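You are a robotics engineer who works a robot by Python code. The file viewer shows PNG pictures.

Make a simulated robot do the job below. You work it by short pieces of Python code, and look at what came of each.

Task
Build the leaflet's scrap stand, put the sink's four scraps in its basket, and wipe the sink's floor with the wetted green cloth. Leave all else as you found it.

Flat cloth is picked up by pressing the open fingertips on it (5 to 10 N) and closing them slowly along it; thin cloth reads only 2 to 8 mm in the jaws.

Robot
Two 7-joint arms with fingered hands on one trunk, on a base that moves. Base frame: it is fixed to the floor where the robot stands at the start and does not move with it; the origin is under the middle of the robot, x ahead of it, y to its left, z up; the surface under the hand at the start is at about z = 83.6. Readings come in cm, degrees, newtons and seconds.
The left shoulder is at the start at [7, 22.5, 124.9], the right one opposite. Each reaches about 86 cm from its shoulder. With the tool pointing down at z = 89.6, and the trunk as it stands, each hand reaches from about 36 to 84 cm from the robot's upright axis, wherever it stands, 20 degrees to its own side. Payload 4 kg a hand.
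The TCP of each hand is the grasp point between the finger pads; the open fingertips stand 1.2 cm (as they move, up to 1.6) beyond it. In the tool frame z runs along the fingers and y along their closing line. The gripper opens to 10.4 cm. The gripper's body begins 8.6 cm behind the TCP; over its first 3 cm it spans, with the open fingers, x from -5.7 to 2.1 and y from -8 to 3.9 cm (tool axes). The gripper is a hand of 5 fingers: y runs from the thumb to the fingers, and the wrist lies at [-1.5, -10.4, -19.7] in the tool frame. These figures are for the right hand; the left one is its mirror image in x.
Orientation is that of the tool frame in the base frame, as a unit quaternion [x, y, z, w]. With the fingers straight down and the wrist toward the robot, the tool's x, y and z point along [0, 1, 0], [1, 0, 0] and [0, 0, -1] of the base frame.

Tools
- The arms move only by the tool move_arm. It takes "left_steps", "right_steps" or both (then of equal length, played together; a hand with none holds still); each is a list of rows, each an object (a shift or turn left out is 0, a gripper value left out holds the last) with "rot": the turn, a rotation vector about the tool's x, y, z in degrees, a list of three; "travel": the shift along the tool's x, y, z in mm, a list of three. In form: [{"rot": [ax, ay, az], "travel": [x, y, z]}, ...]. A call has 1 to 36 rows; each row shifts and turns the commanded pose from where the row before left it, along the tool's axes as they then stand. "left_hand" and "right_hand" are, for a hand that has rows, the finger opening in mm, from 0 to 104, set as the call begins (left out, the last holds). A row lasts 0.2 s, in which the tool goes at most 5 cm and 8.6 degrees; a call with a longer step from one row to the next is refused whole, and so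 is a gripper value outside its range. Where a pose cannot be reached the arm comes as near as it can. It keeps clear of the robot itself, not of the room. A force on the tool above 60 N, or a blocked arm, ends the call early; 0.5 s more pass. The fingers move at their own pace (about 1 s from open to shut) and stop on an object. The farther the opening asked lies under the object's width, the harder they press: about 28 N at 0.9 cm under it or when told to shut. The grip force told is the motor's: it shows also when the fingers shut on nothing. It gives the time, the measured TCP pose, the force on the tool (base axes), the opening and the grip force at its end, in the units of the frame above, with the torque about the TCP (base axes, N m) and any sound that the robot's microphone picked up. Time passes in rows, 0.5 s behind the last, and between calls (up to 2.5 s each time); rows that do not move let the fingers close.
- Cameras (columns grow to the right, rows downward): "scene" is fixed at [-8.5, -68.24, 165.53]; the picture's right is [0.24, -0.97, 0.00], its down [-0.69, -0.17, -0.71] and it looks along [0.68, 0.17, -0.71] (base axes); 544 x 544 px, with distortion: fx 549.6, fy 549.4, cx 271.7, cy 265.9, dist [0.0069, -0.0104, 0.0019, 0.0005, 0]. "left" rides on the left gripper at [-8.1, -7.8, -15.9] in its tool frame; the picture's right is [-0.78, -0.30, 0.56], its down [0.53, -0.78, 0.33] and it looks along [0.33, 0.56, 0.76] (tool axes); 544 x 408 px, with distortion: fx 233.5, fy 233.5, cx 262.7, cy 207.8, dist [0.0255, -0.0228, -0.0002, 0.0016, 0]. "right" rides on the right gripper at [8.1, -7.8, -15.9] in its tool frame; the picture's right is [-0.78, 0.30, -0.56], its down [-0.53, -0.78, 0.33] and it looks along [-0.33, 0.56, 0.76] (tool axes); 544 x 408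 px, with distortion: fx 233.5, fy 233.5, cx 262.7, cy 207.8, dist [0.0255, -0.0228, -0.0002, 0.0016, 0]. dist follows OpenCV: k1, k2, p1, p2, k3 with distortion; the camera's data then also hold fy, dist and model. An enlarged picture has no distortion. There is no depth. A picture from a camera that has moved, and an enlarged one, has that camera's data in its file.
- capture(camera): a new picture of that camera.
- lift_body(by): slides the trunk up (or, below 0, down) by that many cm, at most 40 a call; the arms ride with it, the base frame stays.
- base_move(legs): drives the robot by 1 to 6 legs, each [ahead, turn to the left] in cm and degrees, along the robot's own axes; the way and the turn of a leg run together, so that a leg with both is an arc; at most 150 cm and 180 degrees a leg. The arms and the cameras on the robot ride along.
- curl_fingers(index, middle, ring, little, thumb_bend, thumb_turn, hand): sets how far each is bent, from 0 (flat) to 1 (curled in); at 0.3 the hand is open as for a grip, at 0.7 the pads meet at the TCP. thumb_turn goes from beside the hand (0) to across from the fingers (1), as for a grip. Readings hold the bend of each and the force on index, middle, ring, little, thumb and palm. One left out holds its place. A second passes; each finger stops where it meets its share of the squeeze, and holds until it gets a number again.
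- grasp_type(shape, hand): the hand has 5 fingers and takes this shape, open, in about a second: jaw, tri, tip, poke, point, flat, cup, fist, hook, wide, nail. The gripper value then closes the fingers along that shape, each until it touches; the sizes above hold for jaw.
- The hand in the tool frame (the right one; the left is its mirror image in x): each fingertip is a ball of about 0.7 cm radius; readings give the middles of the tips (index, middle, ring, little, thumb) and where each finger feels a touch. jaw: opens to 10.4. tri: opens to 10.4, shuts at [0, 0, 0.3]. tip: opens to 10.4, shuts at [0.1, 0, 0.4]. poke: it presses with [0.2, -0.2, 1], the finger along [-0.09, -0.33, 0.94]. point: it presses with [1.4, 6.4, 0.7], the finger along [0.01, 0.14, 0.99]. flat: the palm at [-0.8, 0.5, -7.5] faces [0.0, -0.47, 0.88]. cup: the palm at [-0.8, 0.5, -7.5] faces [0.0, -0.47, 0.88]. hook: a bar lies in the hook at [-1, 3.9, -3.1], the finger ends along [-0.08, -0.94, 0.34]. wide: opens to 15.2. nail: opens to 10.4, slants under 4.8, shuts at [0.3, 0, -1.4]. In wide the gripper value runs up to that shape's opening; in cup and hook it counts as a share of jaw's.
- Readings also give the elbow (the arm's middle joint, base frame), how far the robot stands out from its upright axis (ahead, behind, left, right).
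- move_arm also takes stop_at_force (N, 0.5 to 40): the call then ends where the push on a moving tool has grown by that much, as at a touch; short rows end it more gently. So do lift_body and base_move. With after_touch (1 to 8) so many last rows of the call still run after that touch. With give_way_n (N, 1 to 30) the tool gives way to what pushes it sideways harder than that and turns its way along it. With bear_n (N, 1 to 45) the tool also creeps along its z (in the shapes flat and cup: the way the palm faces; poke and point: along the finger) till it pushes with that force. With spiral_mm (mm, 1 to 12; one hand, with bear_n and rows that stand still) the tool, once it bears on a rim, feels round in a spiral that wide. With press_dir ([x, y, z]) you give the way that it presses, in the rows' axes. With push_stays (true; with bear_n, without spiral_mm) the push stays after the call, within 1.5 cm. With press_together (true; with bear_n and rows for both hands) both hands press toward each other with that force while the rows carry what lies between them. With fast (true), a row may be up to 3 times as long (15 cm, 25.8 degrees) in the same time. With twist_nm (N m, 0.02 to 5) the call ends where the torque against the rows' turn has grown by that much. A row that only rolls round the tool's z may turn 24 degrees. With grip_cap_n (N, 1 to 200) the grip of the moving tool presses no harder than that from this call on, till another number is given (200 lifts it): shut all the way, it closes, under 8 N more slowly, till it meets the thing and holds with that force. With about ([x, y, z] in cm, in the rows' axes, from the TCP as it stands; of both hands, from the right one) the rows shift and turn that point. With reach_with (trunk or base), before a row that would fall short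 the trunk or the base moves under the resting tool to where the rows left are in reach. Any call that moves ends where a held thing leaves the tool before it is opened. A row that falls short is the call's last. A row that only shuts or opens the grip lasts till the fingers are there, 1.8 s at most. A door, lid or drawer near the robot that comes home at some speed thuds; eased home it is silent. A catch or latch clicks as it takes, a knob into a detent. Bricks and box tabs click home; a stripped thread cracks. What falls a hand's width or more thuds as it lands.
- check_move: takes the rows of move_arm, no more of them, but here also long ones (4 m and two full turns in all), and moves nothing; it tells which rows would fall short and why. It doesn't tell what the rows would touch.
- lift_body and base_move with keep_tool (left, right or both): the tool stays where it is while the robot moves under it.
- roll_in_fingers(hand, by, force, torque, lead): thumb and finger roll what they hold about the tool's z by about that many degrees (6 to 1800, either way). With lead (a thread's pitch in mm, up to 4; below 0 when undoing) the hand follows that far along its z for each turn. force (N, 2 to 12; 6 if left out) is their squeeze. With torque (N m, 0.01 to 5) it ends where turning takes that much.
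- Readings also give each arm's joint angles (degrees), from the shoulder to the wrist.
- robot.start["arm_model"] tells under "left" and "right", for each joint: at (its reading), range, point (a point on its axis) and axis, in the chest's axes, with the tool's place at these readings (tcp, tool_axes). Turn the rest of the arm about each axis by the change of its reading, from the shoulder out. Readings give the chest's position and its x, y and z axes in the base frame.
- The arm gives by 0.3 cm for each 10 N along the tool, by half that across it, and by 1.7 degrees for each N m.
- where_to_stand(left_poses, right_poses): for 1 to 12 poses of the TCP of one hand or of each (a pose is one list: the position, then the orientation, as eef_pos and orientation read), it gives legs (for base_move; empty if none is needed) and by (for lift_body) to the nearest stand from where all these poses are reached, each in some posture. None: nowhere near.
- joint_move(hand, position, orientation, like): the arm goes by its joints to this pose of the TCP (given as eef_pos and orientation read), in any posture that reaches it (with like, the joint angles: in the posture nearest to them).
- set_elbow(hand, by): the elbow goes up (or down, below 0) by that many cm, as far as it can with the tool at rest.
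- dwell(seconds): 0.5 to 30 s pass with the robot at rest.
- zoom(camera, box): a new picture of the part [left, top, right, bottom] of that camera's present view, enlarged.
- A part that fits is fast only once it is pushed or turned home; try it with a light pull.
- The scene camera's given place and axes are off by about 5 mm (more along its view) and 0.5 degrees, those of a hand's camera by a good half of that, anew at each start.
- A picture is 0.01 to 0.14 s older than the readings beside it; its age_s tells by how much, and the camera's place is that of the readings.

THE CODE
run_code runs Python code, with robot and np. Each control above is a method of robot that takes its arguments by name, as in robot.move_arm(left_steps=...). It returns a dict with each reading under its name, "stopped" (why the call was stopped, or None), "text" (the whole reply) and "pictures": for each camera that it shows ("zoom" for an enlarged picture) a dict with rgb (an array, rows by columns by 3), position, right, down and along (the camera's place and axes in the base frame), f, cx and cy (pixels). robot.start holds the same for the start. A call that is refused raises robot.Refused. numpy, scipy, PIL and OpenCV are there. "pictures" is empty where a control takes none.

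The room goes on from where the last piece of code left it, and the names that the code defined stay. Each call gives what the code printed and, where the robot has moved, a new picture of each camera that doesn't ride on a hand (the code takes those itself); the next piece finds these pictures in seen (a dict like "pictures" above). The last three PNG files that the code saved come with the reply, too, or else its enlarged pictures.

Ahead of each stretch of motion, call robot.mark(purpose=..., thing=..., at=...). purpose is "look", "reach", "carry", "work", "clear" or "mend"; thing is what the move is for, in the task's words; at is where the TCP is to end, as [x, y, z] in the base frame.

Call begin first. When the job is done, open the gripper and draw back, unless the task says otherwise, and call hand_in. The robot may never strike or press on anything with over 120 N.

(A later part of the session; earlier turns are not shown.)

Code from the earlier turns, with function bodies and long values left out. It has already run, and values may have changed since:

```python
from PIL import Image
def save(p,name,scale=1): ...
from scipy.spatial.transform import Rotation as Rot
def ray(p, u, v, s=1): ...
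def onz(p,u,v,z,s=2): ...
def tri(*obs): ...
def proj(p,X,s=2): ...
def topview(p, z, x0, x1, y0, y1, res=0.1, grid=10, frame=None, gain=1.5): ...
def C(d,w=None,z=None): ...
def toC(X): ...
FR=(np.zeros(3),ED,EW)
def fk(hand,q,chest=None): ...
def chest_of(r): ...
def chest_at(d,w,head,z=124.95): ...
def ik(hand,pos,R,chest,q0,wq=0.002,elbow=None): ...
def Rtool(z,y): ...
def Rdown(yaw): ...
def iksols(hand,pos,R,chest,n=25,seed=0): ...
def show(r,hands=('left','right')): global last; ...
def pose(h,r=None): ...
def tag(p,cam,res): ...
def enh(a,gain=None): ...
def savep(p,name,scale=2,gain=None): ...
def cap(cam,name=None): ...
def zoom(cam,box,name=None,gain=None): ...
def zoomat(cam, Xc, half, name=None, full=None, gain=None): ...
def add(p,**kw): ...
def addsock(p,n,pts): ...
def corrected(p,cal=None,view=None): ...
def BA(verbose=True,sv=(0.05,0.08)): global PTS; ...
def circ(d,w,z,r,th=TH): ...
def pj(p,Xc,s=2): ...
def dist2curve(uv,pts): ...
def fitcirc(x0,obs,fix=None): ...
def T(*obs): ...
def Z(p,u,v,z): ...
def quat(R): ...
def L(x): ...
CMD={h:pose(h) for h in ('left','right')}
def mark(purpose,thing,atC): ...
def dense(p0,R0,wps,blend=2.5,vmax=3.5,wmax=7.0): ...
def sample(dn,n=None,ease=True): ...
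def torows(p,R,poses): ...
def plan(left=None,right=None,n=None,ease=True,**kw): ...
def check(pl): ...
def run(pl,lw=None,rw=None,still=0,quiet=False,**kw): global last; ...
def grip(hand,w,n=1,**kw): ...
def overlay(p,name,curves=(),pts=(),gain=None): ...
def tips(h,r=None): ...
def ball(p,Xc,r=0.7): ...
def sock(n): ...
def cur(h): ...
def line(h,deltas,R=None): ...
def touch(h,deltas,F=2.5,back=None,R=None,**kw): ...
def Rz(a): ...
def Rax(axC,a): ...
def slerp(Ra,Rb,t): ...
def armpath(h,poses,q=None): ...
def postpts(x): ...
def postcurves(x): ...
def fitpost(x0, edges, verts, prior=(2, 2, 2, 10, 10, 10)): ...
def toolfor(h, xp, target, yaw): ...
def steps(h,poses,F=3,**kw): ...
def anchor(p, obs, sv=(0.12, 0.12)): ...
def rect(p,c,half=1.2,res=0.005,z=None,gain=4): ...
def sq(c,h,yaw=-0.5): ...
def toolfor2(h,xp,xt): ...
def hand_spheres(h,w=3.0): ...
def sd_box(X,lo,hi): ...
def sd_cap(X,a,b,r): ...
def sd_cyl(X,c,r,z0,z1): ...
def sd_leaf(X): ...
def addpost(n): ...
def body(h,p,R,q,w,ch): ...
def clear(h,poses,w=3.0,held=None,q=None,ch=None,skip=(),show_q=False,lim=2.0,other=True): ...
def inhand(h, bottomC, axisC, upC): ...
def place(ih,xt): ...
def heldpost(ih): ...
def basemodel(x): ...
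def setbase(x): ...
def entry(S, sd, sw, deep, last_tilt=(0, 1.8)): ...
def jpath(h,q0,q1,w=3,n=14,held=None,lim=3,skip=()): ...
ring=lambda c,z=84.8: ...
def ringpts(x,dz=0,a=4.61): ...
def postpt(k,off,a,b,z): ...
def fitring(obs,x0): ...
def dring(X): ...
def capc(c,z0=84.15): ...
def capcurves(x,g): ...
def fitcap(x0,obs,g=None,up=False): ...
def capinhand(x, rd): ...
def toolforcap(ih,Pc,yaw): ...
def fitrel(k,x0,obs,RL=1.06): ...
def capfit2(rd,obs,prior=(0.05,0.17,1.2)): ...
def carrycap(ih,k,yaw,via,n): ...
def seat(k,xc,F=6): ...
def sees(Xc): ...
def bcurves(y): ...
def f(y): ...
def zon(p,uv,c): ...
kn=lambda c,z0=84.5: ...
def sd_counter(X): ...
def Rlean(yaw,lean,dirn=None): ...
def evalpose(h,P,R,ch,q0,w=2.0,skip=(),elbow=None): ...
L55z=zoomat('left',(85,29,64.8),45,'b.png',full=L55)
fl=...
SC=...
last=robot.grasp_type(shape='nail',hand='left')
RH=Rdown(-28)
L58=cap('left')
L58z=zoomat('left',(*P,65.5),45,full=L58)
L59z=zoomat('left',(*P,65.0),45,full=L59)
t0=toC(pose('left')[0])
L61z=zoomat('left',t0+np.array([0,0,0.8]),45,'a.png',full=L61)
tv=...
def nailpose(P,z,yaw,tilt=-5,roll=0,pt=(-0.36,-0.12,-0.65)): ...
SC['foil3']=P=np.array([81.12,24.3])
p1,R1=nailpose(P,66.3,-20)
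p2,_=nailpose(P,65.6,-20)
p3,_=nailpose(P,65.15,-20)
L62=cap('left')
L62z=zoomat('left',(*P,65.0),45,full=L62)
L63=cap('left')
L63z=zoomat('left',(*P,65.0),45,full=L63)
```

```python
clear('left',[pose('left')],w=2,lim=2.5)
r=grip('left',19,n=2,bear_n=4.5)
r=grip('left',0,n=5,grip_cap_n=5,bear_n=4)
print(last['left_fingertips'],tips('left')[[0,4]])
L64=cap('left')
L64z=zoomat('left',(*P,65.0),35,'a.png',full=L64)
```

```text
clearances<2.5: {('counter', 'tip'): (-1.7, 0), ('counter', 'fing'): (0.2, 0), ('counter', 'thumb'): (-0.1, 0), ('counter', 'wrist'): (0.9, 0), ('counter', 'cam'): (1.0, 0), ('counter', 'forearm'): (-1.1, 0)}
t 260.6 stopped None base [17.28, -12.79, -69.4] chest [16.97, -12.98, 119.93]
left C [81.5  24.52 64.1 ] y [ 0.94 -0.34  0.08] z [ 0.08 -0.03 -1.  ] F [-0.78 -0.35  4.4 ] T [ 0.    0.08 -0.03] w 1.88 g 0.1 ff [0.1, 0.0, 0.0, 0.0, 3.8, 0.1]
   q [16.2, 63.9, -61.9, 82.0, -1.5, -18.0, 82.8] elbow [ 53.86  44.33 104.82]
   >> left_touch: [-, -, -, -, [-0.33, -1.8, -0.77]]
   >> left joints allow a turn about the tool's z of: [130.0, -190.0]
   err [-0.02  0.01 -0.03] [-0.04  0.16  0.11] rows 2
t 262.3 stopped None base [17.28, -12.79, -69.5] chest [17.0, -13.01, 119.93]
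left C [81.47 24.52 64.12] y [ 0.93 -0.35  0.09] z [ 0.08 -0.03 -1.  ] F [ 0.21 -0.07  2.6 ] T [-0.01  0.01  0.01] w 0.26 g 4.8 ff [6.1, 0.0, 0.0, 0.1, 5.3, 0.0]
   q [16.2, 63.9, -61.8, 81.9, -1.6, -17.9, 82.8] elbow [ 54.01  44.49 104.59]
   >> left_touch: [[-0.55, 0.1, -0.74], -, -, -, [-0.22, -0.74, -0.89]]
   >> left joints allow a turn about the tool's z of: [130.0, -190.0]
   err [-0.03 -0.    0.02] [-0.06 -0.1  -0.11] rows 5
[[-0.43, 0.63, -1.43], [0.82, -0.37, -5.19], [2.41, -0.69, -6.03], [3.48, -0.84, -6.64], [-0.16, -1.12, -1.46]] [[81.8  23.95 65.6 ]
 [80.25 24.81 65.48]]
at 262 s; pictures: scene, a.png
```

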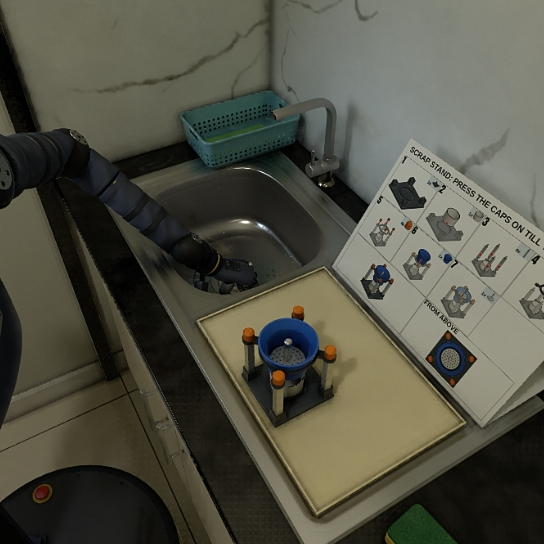

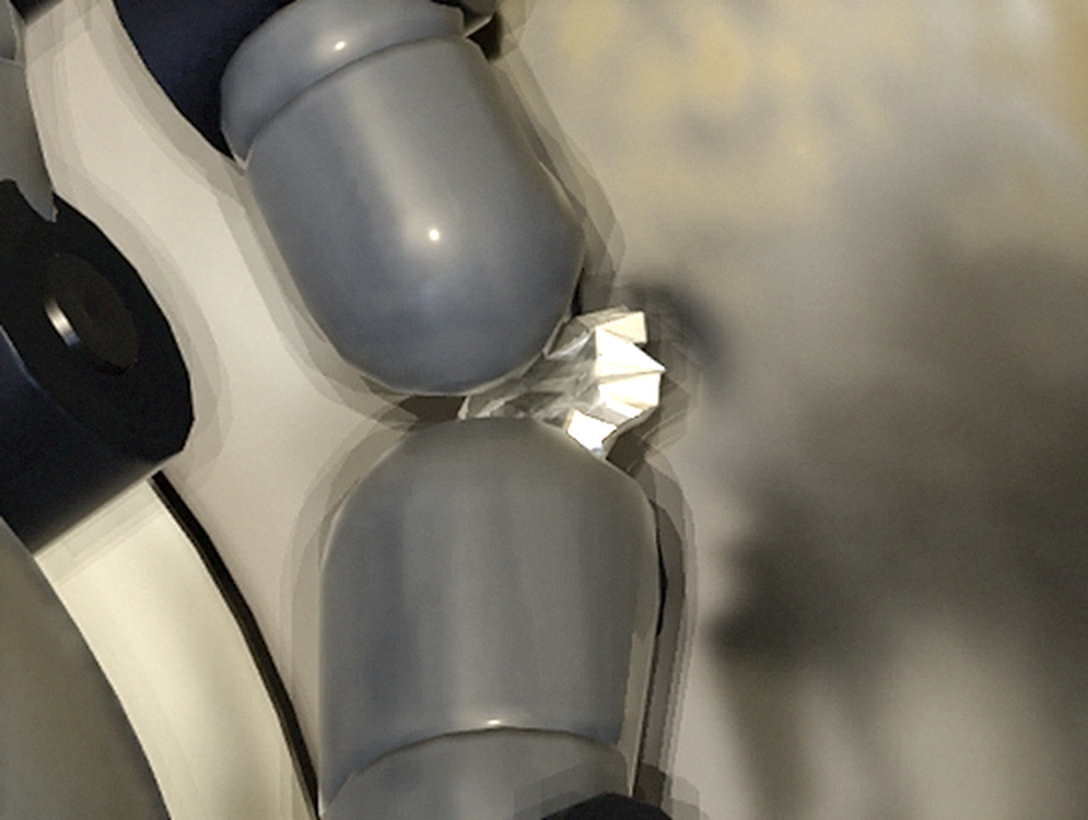

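```python
CMD['left']=(CMD['left'][0]+np.array([0,0,-0.12]),R1)
mark('carry','scrap',(70.65,-11.55,97))
r=run(line('left',[(0,0,0.5),(0,0,0.8),(0,0,0.8)]))
print(last['left_fingertips'])
L65=cap('left'); t0=toC(pose('left')[0])
L65z=zoomat('left',t0+np.array([0,0,0.5]),45,'a.png',full=L65)
```

```text
t 263.4 stopped None base [17.28, -12.79, -69.4] chest [17.18, -12.97, 119.9]
left C [81.56 24.49 66.05] y [ 0.93 -0.35  0.09] z [ 0.08 -0.03 -1.  ] F [-0.07  0.49 -0.6 ] T [ 0.    0.01 -0.02] w 0.21 g 5.5 ff [4.1, 0.0, 0.1, 0.0, 4.4, 0.1]
   q [17.5, 66.9, -62.8, 86.0, 1.4, -19.6, 81.6] elbow [ 54.    45.49 106.27]
   >> left_touch: [[-0.32, 0.11, -0.7], -, -, -, [-0.2, -0.61, -0.87]]
   >> left joints allow a turn about the tool's z of: [310.0, -190.0]
   err [ 0.09 -0.04 -0.05] [-0.09  0.14 -0.27] rows 3
[[-0.43, 0.63, -1.43], [0.85, -0.29, -5.73], [2.52, -0.57, -6.22], [3.66, -0.58, -6.97], [-0.16, -1.12, -1.46]]
at 263 s; pictures: scene, a.png
```

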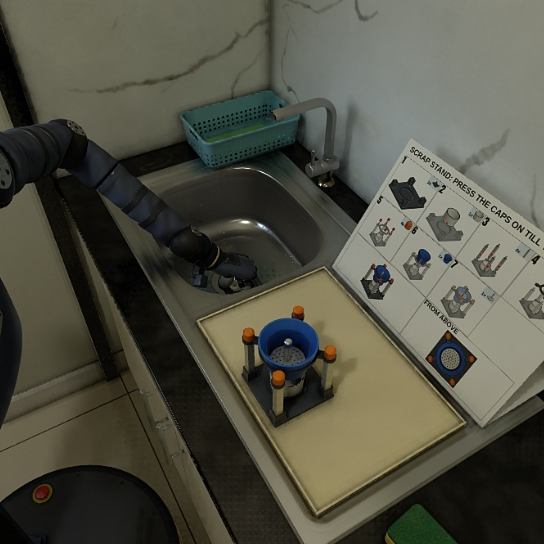

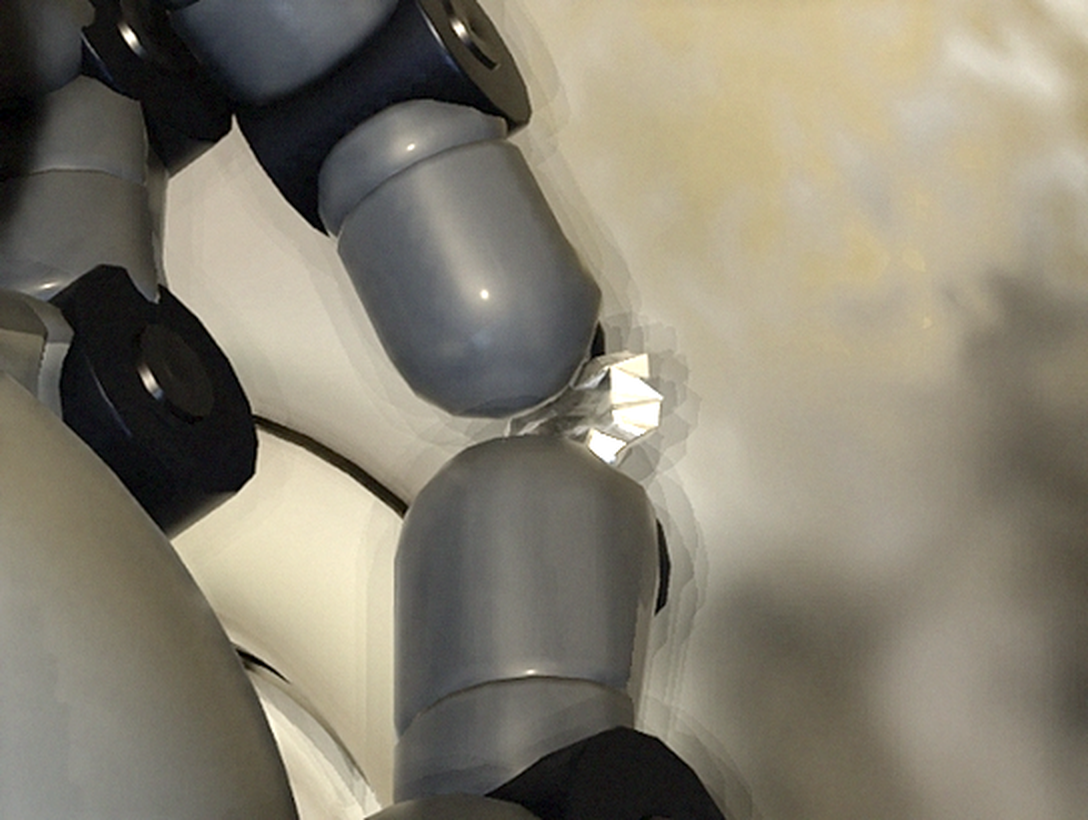

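```python
BC=np.array([70.65,-11.56])
def dropat(yaw,side,z=97.9,off=1.8):
    xa=toC(Rdown(yaw)[:,0])[:2]; return nailpose(BC+side*off*xa,z,yaw,tilt=0)
def tobasket(yaw,side,n=22):
    p0,R0=CMD['left']; t=toC(p0); pd,Rd=dropat(yaw,side); e=toC(pd)
    return plan(left=[((t[0]+0.3,t[1],76),slerp(R0,Rd,0.15)),((t[0]-0.5,min(t[1],27)-1.5,87),slerp(R0,Rd,0.35)),((77.5,14,97),slerp(R0,Rd,0.6)),((e[0]+1.7,e[1]+9,100.5),slerp(R0,Rd,0.9)),((e[0]+0.2,e[1]+1.2,99.8),Rd),(e,Rd)],n=n)
pl=tobasket(-55,1)
clear('left',pl['left'],w=1.5,show_q=3,lim=2.5)
check(pl)
```

```text
0 [81.5 24.5 67.1] [ 18.  68. -63.  88.   2. -20.  81.] 0.0 0.0 elb [ 54.  46. 107.]
3 [81.7 24.5 76. ] [ 29.  80. -70. 101.  23. -21.  64.] 0.0 0.1 elb [ 54.  48. 114.]
6 [81.1 23.3 85.1] [ 37.  89. -67. 111.  51. -26.  38.] 0.0 0.1 elb [ 52.  50. 119.]
9 [79.2 18.3 92.2] [ 44.  90. -60. 120.  62. -39.  30.] 0.0 0.0 elb [ 52.  50. 119.]
12 [77.  11.6 97.5] [ 52.  82. -55. 125.  66. -56.  29.] 0.0 0.0 elb [ 56.  48. 117.]
15 [75.1  2.9 99.5] [ 59.  65. -56. 125.  63. -70.  33.] 0.0 0.0 elb [ 62.  41. 113.]
18 [ 73.3  -6.  100.1] [ 65.  48. -60. 120.  59. -77.  36.] 0.0 0.0 elb [ 66.  33. 111.]
21 [ 72.5 -10.4  97.2] [ 64.  41. -64. 115.  53. -76.  37.] 0.0 0.0 elb [ 67.  29. 109.]
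clearances<2.5: {('counter', 'tip'): (1.3, 0), ('counter', 'wrist'): (1.2, 0), ('counter', 'cam'): (1.2, 0), ('counter', 'forearm'): (1.0, 0), ('ring', 'tip'): (0.7, 21), ('postFL', 'tip'): (2.2, 18), ('basket', 'tip'): (-1.1, 21), ('sieve', 'tip'): (0.6, 21), ('sieve', 'fing'): (1.9, 21), ('basket', 'fing'): (0.5, 21), ('basket', 'thumb'): (0.6, 21), ('sieve', 'thumb'): (2.2, 21), ('ring', 'fing'): (2.0, 21), ('ring', 'thumb'): (2.3, 21)}
every row is in reach
left fingertips at the last pose, as now bent (base frame): [[43.3, -59.2, 98.6], [44.6, -58.6, 102.9], [46.4, -58.6, 103.5], [47.4, -58.8, 104.1], [43.8, -57.6, 98.7]]
at 263 s; pictures: scene
```

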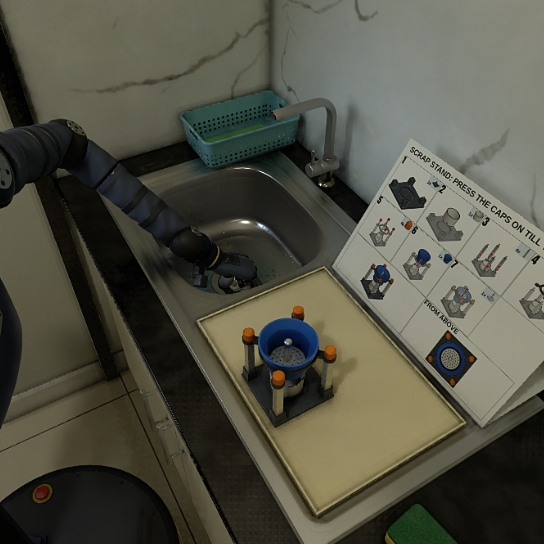

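```python
def dropat(yaw,side,z=98.0,off=1.8):
    xa=toC(Rdown(yaw)[:,0])[:2]; return nailpose(BC+side*off*xa,z,yaw,tilt=0)
pl=tobasket(-55,1)
r=run(pl)
L66=cap('left')
L66z=zoomat('left',(*BC,97),80,'a.png',full=L66)
S66=zoomat('scene',(*BC,98),40,'b.png')
```

```text
t 268.2 stopped None base [17.28, -12.79, -69.4] chest [16.95, -13.03, 119.76]
left C [ 72.44 -10.78  97.35] y [ 0.58 -0.82 -0.  ] z [-0.  0. -1.] F [-0.14  0.57  0.3 ] T [-0.01  0.01  0.02] w 0.19 g 4.7 ff [3.8, 0.1, 0.0, 0.0, 5.0, 0.1]
   q [65.3, 40.7, -64.9, 115.0, 53.9, -75.5, 37.8] elbow [ 67.14  28.91 109.75]
   >> left_touch: [[-0.36, 0.11, -0.79], -, -, -, [-0.24, -0.58, -0.87]]
   >> left joints allow a turn about the tool's z of: [200.0, -160.0]
   err [-0.05 -0.36  0.  ] [0.18 0.15 0.13] rows 22
at 268 s; pictures: scene, a.png, b.png
```

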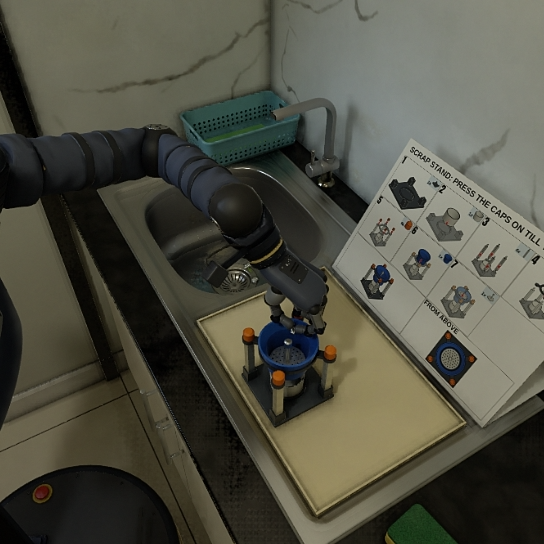

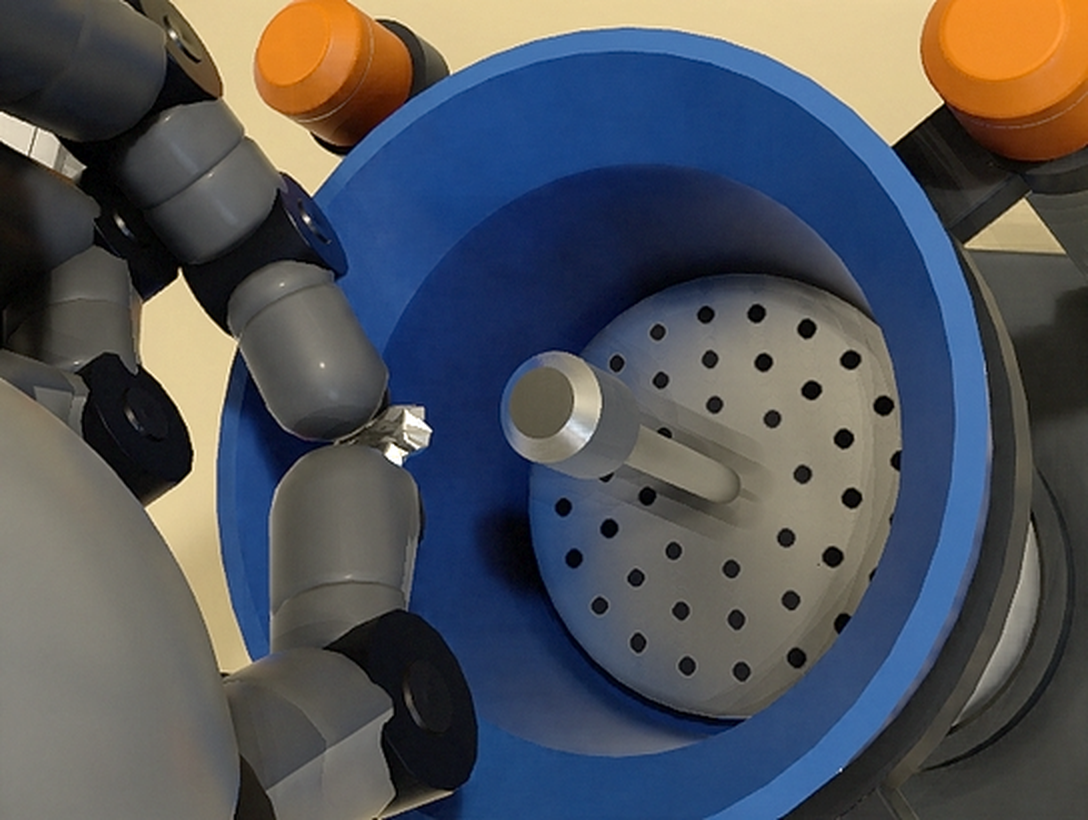

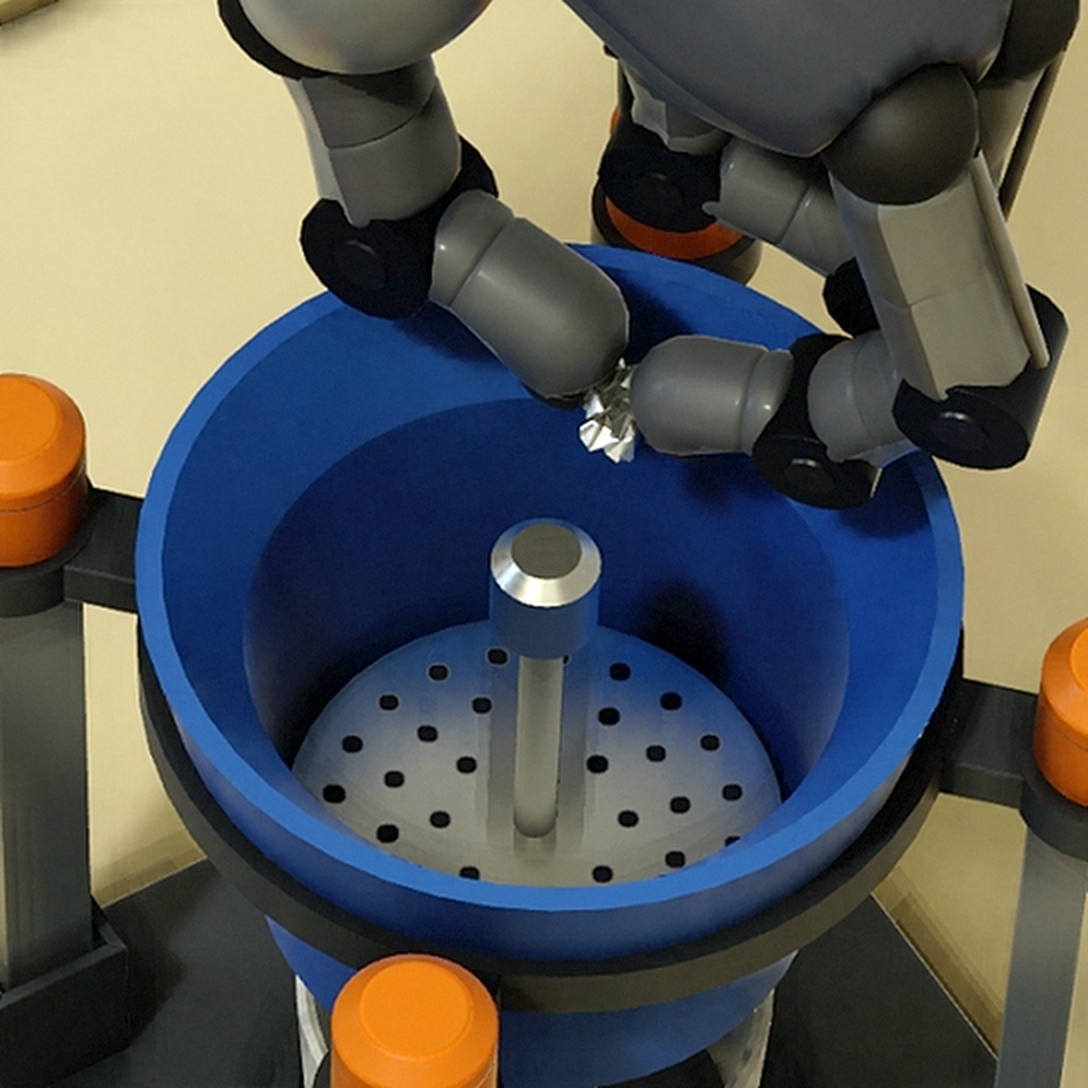

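```python
X,e=T((S66,583,432),(L66z,432,433)); p,R=pose('left'); print(X,e,'tool',R.T@(C(X)-p))
X,e=T((S66,546,551),(L66z,542,401)); print('knob',X,e)
r=grip('left',26,n=2)
L67=cap('left')
L67z=zoomat('left',(*BC,95),80,'a.png',full=L67)
S67=zoomat('scene',(*BC,96),40,'b.png')
```

```text
[ 71.19 -11.18  98.44] [0.08, 0.08] tool [-1.25 -0.39 -1.08]
knob [ 70.38 -11.8   97.56] [0.03, 0.03]
t 269.7 stopped None base [17.28, -12.79, -69.4] chest [16.95, -13.03, 119.76]
left C [ 72.44 -10.73  97.35] y [ 0.58 -0.82 -0.  ] z [-0.  0. -1.] F [0.64 1.34 0.  ] T [-0.02  0.01 -0.02] w 2.56 g 0.0 ff [0.0, 0.2, 0.0, 0.1, 0.0, 0.0]
   q [65.2, 40.8, -64.9, 115.0, 53.9, -75.5, 37.8] elbow [ 67.29  28.64 109.5 ]
   >> left joints allow a turn about the tool's z of: [200.0, -160.0]
   err [-0.05 -0.31  0.  ] [0.01 0.16 0.13] rows 2
at 270 s; pictures: scene, a.png, b.png
```

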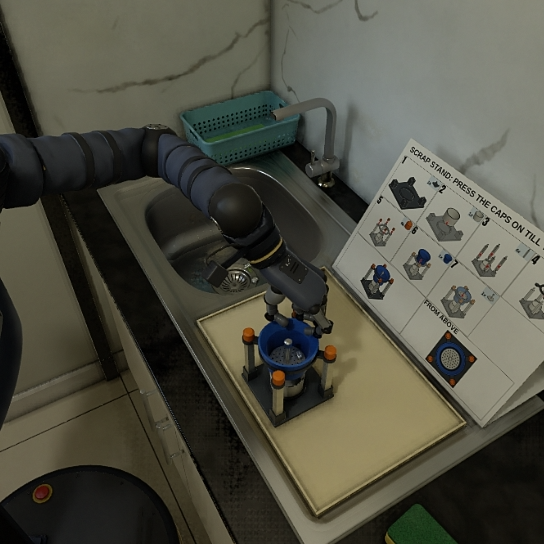

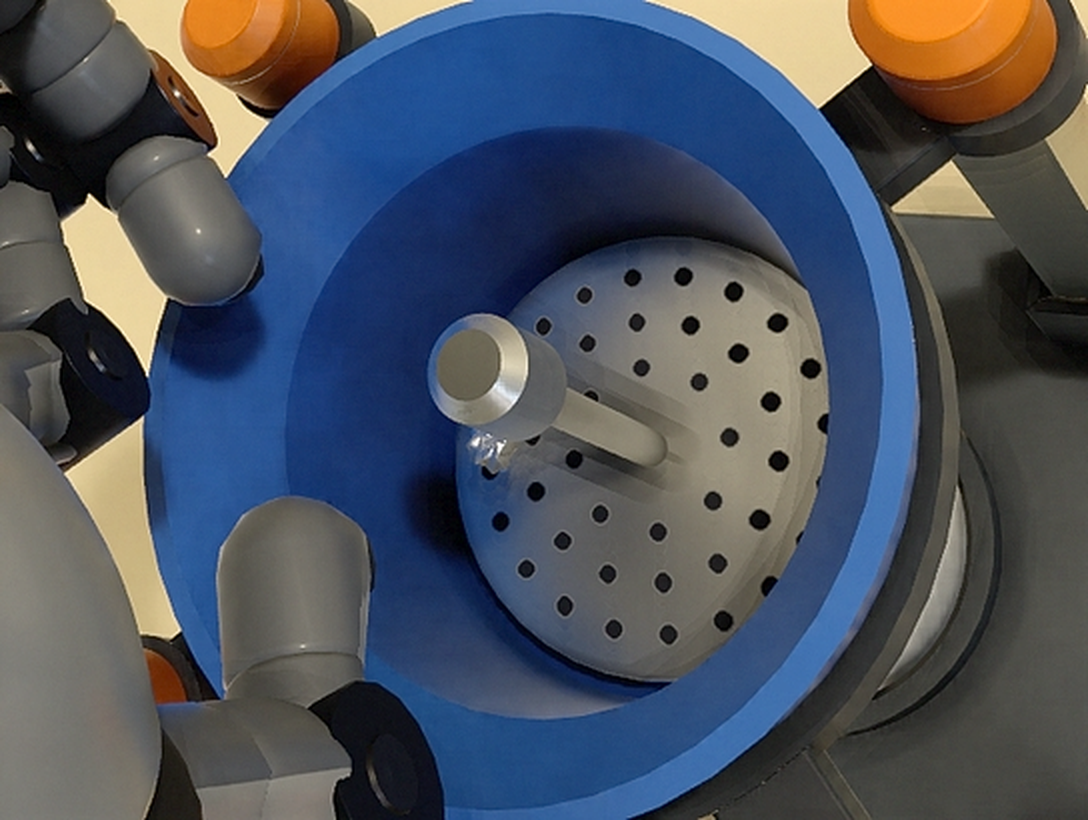

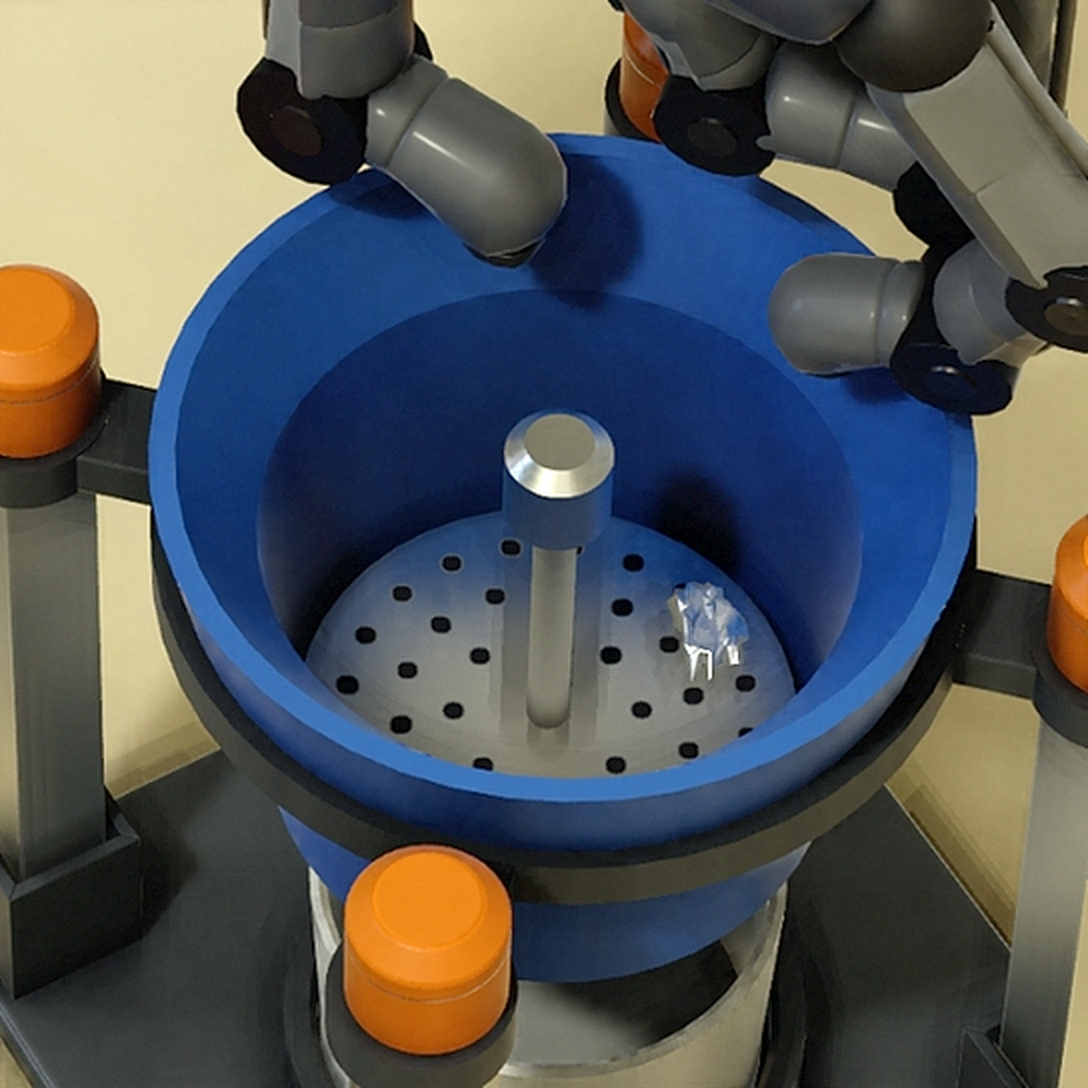

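```python
def tosink(P,yaw,tilt=-3,z=66.8,n=24):
    p0,R0=CMD['left']; s_=toC(p0); pe,Re=nailpose(P,z,yaw,tilt); e=toC(pe)
    return plan(left=[((s_[0]+0.3,s_[1]+1.5,99.6),R0),((s_[0]+2.5,s_[1]+10,100),slerp(R0,Re,0.15)),((79,15,96.5),slerp(R0,Re,0.45)),((e[0]-1.5,e[1]-2.5,87),slerp(R0,Re,0.8)),((e[0],e[1],76),Re),(e,Re)],n=n)
for yw in (30,45,55):
    pl=tosink(SC['foil2'],yw); print(yw)
    clear('left',pl['left']+[nailpose(SC['foil2'],64.6,yw,-3)],w=2.5,show_q=4,lim=3.5)
```

```text
30
0 [72.6 -9.9 98.1] [ 66.  42. -64. 116.  55. -76.  37.] 0.0 0.0 elb [ 67.  30. 110.]
4 [75.3  0.6 99.7] [ 63.  59. -59. 124.  57. -77.  44.] 0.0 0.0 elb [ 64.  38. 112.]
8 [78.2 11.8 97.2] [ 56.  77. -59. 127.  52. -69.  55.] 0.0 0.0 elb [ 57.  46. 116.]
12 [82.3 21.1 91.7] [ 48.  84. -63. 120.  42. -63.  71.] 0.0 0.0 elb [ 54.  48. 117.]
16 [86.  28.  83.6] [ 42.  80. -67. 106.  32. -62.  89.] 0.0 0.0 elb [ 55.  47. 114.]
20 [87.  29.7 72.1] [ 35.  66. -70.  88.  22. -59. 103.] 0.0 0.0 elb [ 57.  43. 108.]
24 [87.  29.7 64. ] [ 32.  57. -72.  72.  16. -51. 107.] 0.0 0.0 elb [ 58.  40. 103.]
clearances<3.5: {('sieve', 'tip'): (1.1, 0), ('sieve', 'fing'): (2.4, 0), ('sieve', 'thumb'): (3.3, 0), ('postFL', 'tip'): (2.0, 2), ('postFR', 'tip'): (3.5, 0), ('postFR', 'fing'): (3.4, 0), ('ring', 'tip'): (1.4, 0), ('ring', 'fing'): (2.6, 0), ('ring', 'thumb'): (3.1, 0), ('basket', 'tip'): (-0.2, 0), ('basket', 'fing'): (1.3, 0), ('basket', 'thumb'): (1.5, 0), ('counter', 'tip'): (-1.8, 24), ('counter', 'cam'): (3.0, 24), ('counter', 'fing'): (-0.0, 24), ('counter', 'thumb'): (-0.2, 24), ('counter', 'ring'): (2.5, 24), ('counter', 'little'): (3.0, 24), ('counter', 'forearm'): (2.7, 24)}
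45
0 [72.6 -9.9 98.1] [ 66.  42. -64. 116.  55. -76.  37.] 0.0 0.0 elb [ 67.  30. 110.]
4 [75.3  0.7 99.7] [ 63.  59. -59. 125.  55. -78.  48.] 0.0 0.0 elb [ 64.  38. 112.]
8 [78.2 12.  97.2] [ 56.  76. -59. 128.  49. -75.  62.] 0.0 0.0 elb [ 58.  45. 115.]
12 [82.2 21.2 91.7] [ 49.  81. -62. 121.  39. -72.  80.] 0.0 0.0 elb [ 56.  47. 116.]
16 [85.8 27.9 83.8] [ 43.  76. -66. 105.  32. -74.  98.] 0.0 0.0 elb [ 57.  46. 113.]
20 [86.9 29.7 72.1] [ 37.  62. -69.  85.  25. -71. 111.] 0.0 0.0 elb [ 58.  42. 107.]
24 [86.9 29.7 64. ] [ 34.  53. -71.  69.  20. -62. 114.] 0.0 0.0 elb [ 59.  38. 102.]
clearances<3.5: {('sieve', 'tip'): (1.1, 0), ('sieve', 'fing'): (2.5, 0), ('sieve', 'thumb'): (3.3, 0), ('postFL', 'tip'): (2.0, 2), ('postFR', 'tip'): (3.5, 0), ('postFR', 'fing'): (3.4, 0), ('ring', 'tip'): (1.4, 1), ('ring', 'fing'): (2.6, 0), ('ring', 'thumb'): (3.1, 0), ('basket', 'tip'): (-0.2, 0), ('basket', 'fing'): (1.3, 0), ('basket', 'thumb'): (1.5, 0), ('counter', 'tip'): (-1.8, 24), ('counter', 'cam'): (2.4, 24), ('counter', 'fing'): (-0.0, 24), ('counter', 'thumb'): (-0.2, 24), ('counter', 'ring'): (2.5, 24), ('counter', 'little'): (3.0, 24), ('counter', 'forearm'): (3.4, 24)}
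55
0 [72.6 -9.9 98.1] [ 66.  42. -64. 116.  55. -76.  37.] 0.0 0.0 elb [ 67.  30. 110.]
4 [75.4  1.  99.7] [ 63.  59. -59. 125.  54. -80.  50.] 0.0 0.0 elb [ 64.  38. 112.]
8 [78.4 12.6 97.1] [ 56.  75. -59. 128.  47. -78.  67.] 0.0 0.0 elb [ 58.  45. 115.]
12 [82.2 21.1 91.7] [ 49.  79. -62. 120.  38. -78.  85.] 0.0 0.0 elb [ 56.  47. 115.]
16 [85.7 27.8 84.3] [ 44.  73. -65. 105.  33. -81. 102.] 0.0 0.0 elb [ 57.  45. 112.]
20 [86.8 29.7 72.3] [ 38.  59. -67.  82.  27. -78. 116.] 0.0 0.0 elb [ 59.  40. 106.]
24 [86.8 29.7 64. ] [ 35.  50. -70.  66.  23. -68. 118.] 0.0 0.0 elb [ 59.  36. 101.]
clearances<3.5: {('sieve', 'tip'): (1.1, 0), ('sieve', 'fing'): (2.5, 0), ('sieve', 'thumb'): (3.3, 0), ('postFL', 'tip'): (2.0, 2), ('postFR', 'tip'): (3.5, 0), ('postFR', 'fing'): (3.5, 0), ('ring', 'tip'): (1.4, 1), ('ring', 'fing'): (2.6, 0), ('ring', 'thumb'): (3.1, 0), ('basket', 'tip'): (-0.2, 0), ('basket', 'fing'): (1.4, 0), ('basket', 'thumb'): (1.5, 0), ('postFL', 'fing'): (3.5, 2), ('counter', 'tip'): (-1.8, 24), ('counter', 'cam'): (2.5, 24), ('counter', 'fing'): (-0.0, 24), ('counter', 'thumb'): (-0.2, 24), ('counter', 'ring'): (2.5, 24), ('counter', 'little'): (3.0, 24)}
at 270 s; pictures: none, as the robot has not moved
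```

```python
P=SC['foil2']; mark('reach','scrap',toC(nailpose(P,64.6,50,-3)[0]))
pl=tosink(P,50,z=66.6)
rr=robot.check_move(left_steps=torows(*CMD['left'],pl['left'])); print(rr['text'].split('\n')[0])
assert 'every row is in reach' in rr['text']
r=run(pl,lw=27)
print(last['left_fingertips'],tips('left')[[0,4]])
L68=cap('left')
L68z=zoomat('left',(87.5,31,64.8),65,full=L68)
overlay(L68z,'a.png',[circ(*P,64.8,0.7),circ(*fl)],tips('left'))
S68=zoomat('scene',(87,31,65),25,'b.png',gain=2.0)
```

```text
every row is in reach
t 275.1 stopped None base [17.28, -12.79, -69.4] chest [16.95, -13.16, 119.71]
left C [86.83 29.54 65.79] y [0.64 0.76 0.05] z [ 0.03  0.04 -1.  ] F [ 0.28 -0.14  0.1 ] T [-0.04 -0.    0.02] w 2.63 g 0.1 ff [0.0, 0.0, 0.1, 0.0, 0.1, 0.1]
   q [33.9, 53.3, -68.3, 72.2, 21.8, -67.7, 115.4] elbow [ 58.65  38.23 102.7 ]
   >> left joints allow a turn about the tool's z of: [140.0, -70.0]
   err [-0.04 -0.16 -0.17] [-0.15  0.07 -0.13] rows 24
[[-0.23, 1.98, -1.29], [0.79, -0.4, -4.85], [2.48, -0.77, -5.49], [3.66, -0.84, -6.21], [-0.22, -2.08, -1.54]] [[88.24 30.86 67.18]
 [85.61 27.76 67.23]]
at 275 s; pictures: scene, a.png, b.png
```

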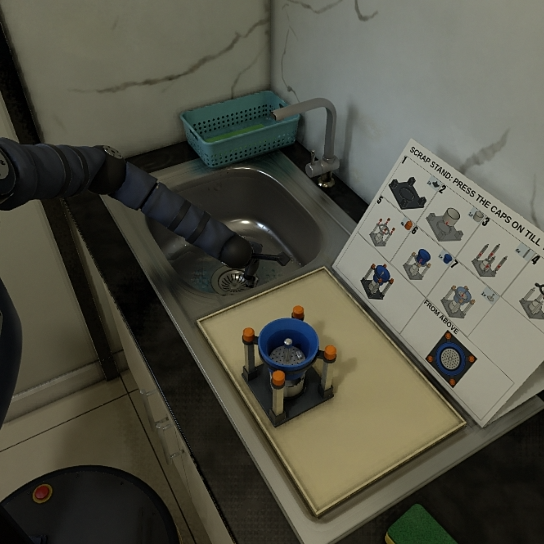

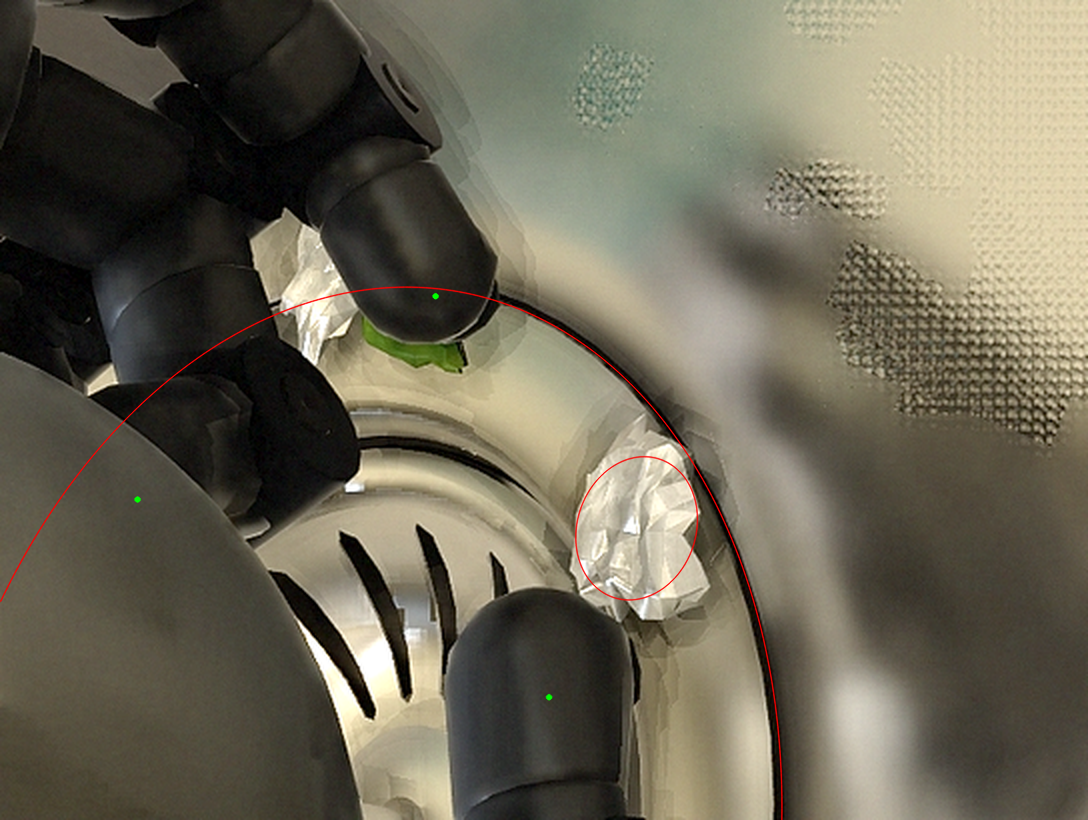

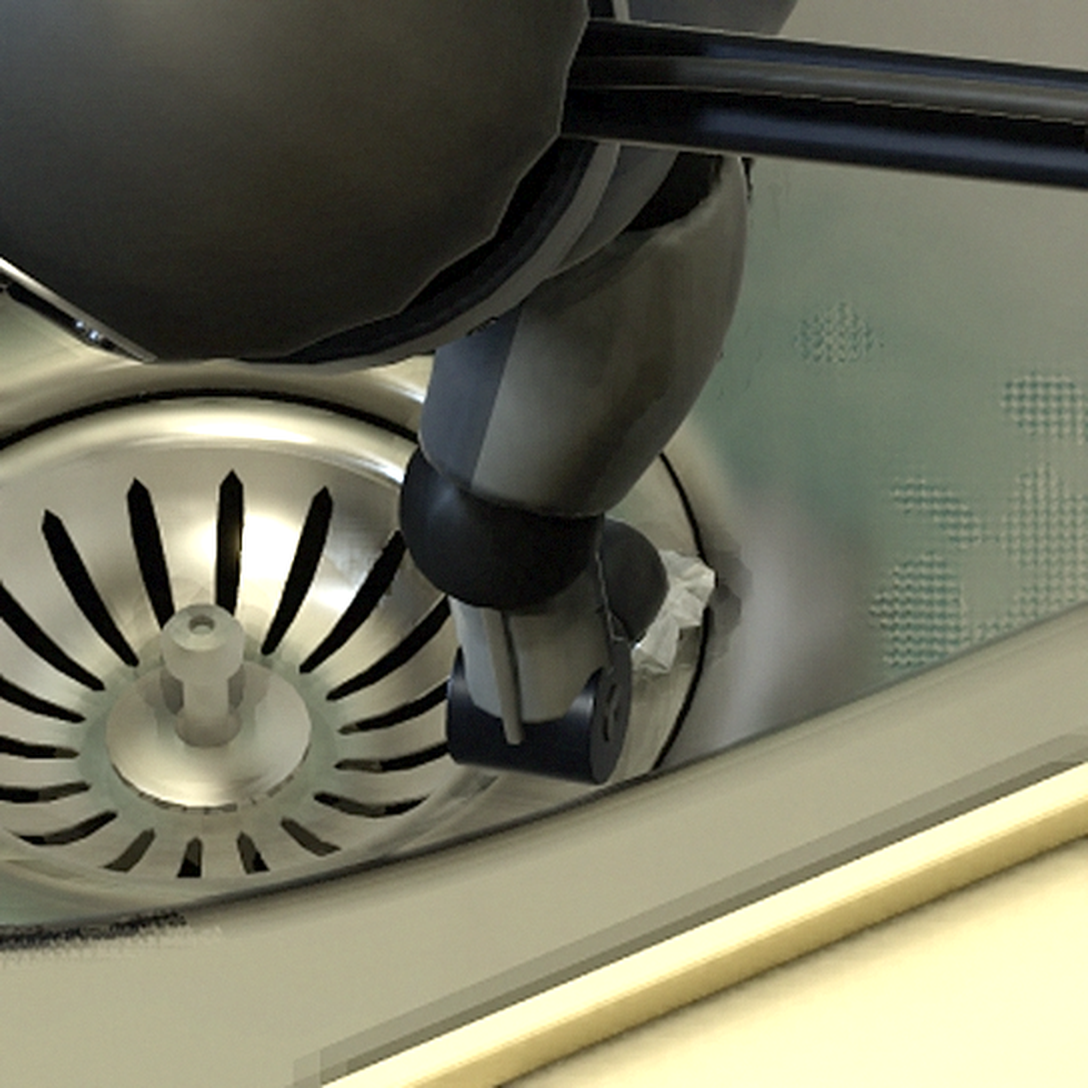

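```python
r=touch('left',[(0.12,0,-0.7),(0,0,-0.6),(0,0,-0.35),(0,0,-0.25),(0,0,-0.25),(0,0,-0.25)],F=2.0)
r=grip('left',27,n=3,bear_n=4)
print(last['left_fingertips'],tips('left')[[0,4]])
L69=cap('left')
L69z=zoomat('left',(87.3,30.3,64.8),55,full=L69)
overlay(L69z,'a.png',[circ(*P,64.8,0.7),circ(*fl)],tips('left'))
```

```text
t 277.0 stopped stopped in row 6 (left hand): the force on the tool changed by as much as was asked; the commanded pose now lies on the row's line, as far along as the tool got base [17.28, -12.79, -69.4] chest [16.95, -13.14, 119.71]
left C [86.96 29.74 63.9 ] y [0.64 0.76 0.05] z [ 0.03  0.04 -1.  ] F [-0.49  0.07 -0.4 ] T [-0.01 -0.   -0.01] w 2.74 g 0.2 ff [0.1, 0.0, 0.0, 0.0, 0.1, 0.0]
   q [33.1, 50.7, -68.3, 67.6, 20.7, -65.1, 115.5] elbow [ 58.77  37.43 101.48]
   >> left joints allow a turn about the tool's z of: [130.0, -60.0]
   >> stopped in row 6 (left hand): the force on the tool changed by as much as was asked; the commanded pose now lies on the row's line, as far along as the tool got
   cmd [86.99 29.7  63.9 ]
t 278.1 stopped None base [17.28, -12.79, -69.4] chest [17.02, -13.0, 119.73]
left C [86.97 29.71 63.86] y [0.64 0.76 0.05] z [ 0.03  0.04 -1.  ] F [-0.71 -0.42  4.6 ] T [-0.04  0.01 -0.01] w 2.75 g 0.0 ff [0.5, 0.0, 0.1, 0.0, 4.2, 0.0]
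   q [33.1, 50.5, -68.2, 67.3, 20.6, -64.9, 115.5] elbow [ 58.61  37.25 101.31]
   >> left_touch: [[-0.62, 1.68, -0.69], -, -, -, [-0.3, -2.2, -0.78]]
   >> left joints allow a turn about the tool's z of: [130.0, -60.0]
   err [-0.02  0.01 -0.04] [-0.14 -0.04 -0.14] rows 3
[[-0.17, 2.11, -1.39], [0.79, -0.4, -4.85], [2.48, -0.77, -5.49], [3.66, -0.84, -6.21], [-0.22, -2.08, -1.54]] [[88.41 31.16 65.36]
 [85.75 27.92 65.29]]
at 278 s; pictures: scene, a.png
```

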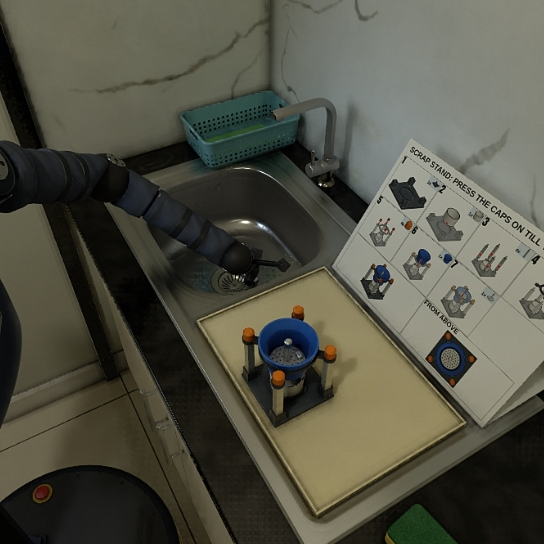

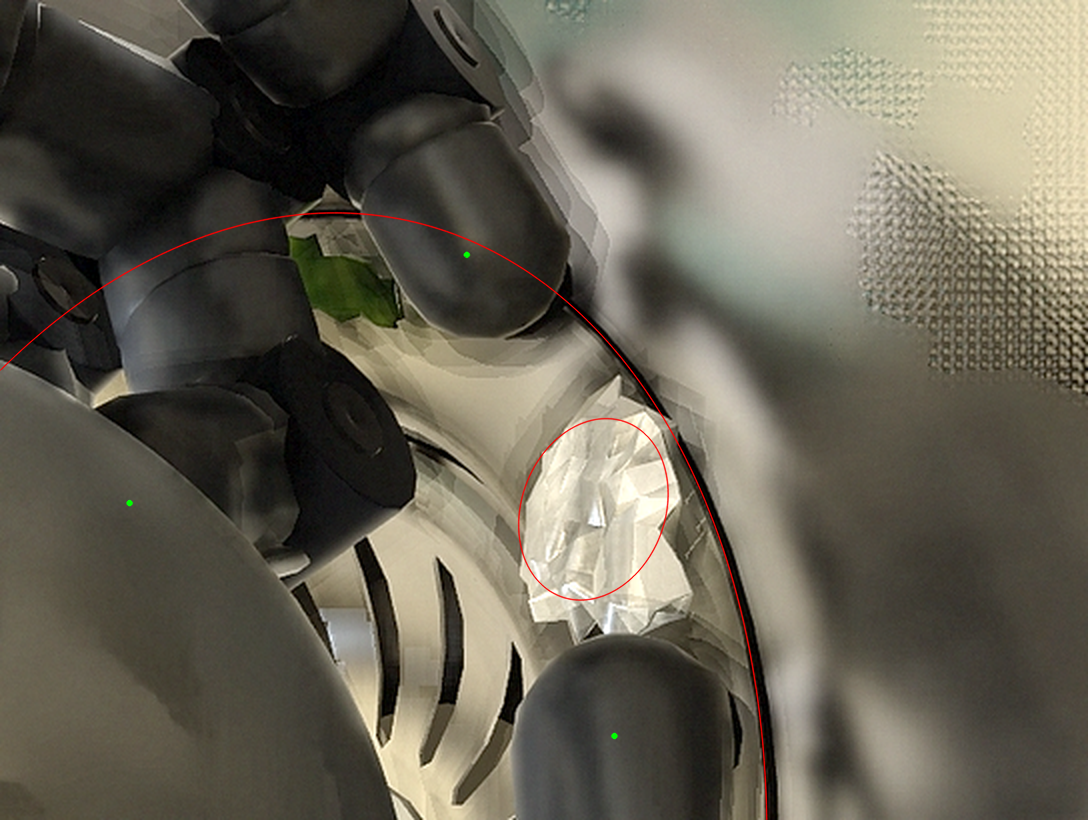

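```python
Rk=nailpose(P,64.6,50,-3)[1]
r=grip('left',0,n=5,grip_cap_n=5,bear_n=4)
print(last['left_fingertips'],tips('left')[[0,4]])
L70=cap('left')
L70z=zoomat('left',(*P,65.0),45,'b.png',full=L70)
CMD['left']=(CMD['left'][0]+np.array([0,0,-0.12]),Rk)
mark('carry','scrap',(70.65,-11.55,97.3))
r=run(line('left',[(0,0,0.5),(0,0,0.8),(0,0,0.8)]))
print(last['left_fingertips'])
L71=cap('left'); t0=toC(pose('left')[0])
L71z=zoomat('left',t0+np.array([0,0,0.3]),60,'a.png',full=L71)
```

```text
t 279.6 stopped None base [17.28, -12.79, -69.4] chest [17.01, -13.0, 119.73]
left C [86.95 29.75 63.86] y [0.64 0.76 0.05] z [ 0.04  0.04 -1.  ] F [-1.34  0.21  4.1 ] T [-0.   -0.06 -0.03] w 1.29 g 4.8 ff [10.2, 0.0, 0.0, 0.0, 6.9, 0.0]
   q [33.0, 50.5, -68.3, 67.3, 20.5, -65.0, 115.6] elbow [ 58.49  37.31 101.47]
   >> left_touch: [[-0.52, 0.87, -0.68], -, -, -, [-0.48, -0.94, -1.22]]
   >> left joints allow a turn about the tool's z of: [130.0, -60.0]
   err [-0.02  0.04  0.  ] [ 0.12 -0.11 -0.  ] rows 5
[[-0.32, 1.28, -1.37], [0.8, -0.25, -5.21], [2.53, -0.66, -5.96], [3.63, -0.73, -6.62], [-0.33, -1.52, -1.57]] [[87.97 30.46 65.3 ]
 [86.17 28.31 65.35]]
t 280.6 stopped None base [17.28, -12.79, -69.5] chest [17.05, -13.02, 119.75]
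left C [86.7  29.66 65.67] y [0.64 0.76 0.05] z [ 0.03  0.04 -1.  ] F [-0.14 -0.57 -0.3 ] T [ 0.01  0.01 -0.03] w 1.23 g 5.5 ff [6.5, 0.1, 0.1, 0.0, 6.1, 0.0]
   q [33.2, 53.1, -67.4, 72.1, 21.4, -67.7, 115.1] elbow [ 58.39  38.54 102.2 ]
   >> left_touch: [[-0.51, 0.9, -0.73], -, -, -, [-0.39, -1.0, -0.92]]
   >> left joints allow a turn about the tool's z of: [140.0, -70.0]
   err [-0.25 -0.08 -0.17] [-0.04  0.08 -0.06] rows 3
[[-0.42, 1.29, -1.26], [0.8, -0.31, -5.71], [2.44, -0.56, -6.44], [3.68, -0.6, -6.89], [-0.2, -1.61, -1.52]]
at 281 s; pictures: scene, b.png, a.png
```

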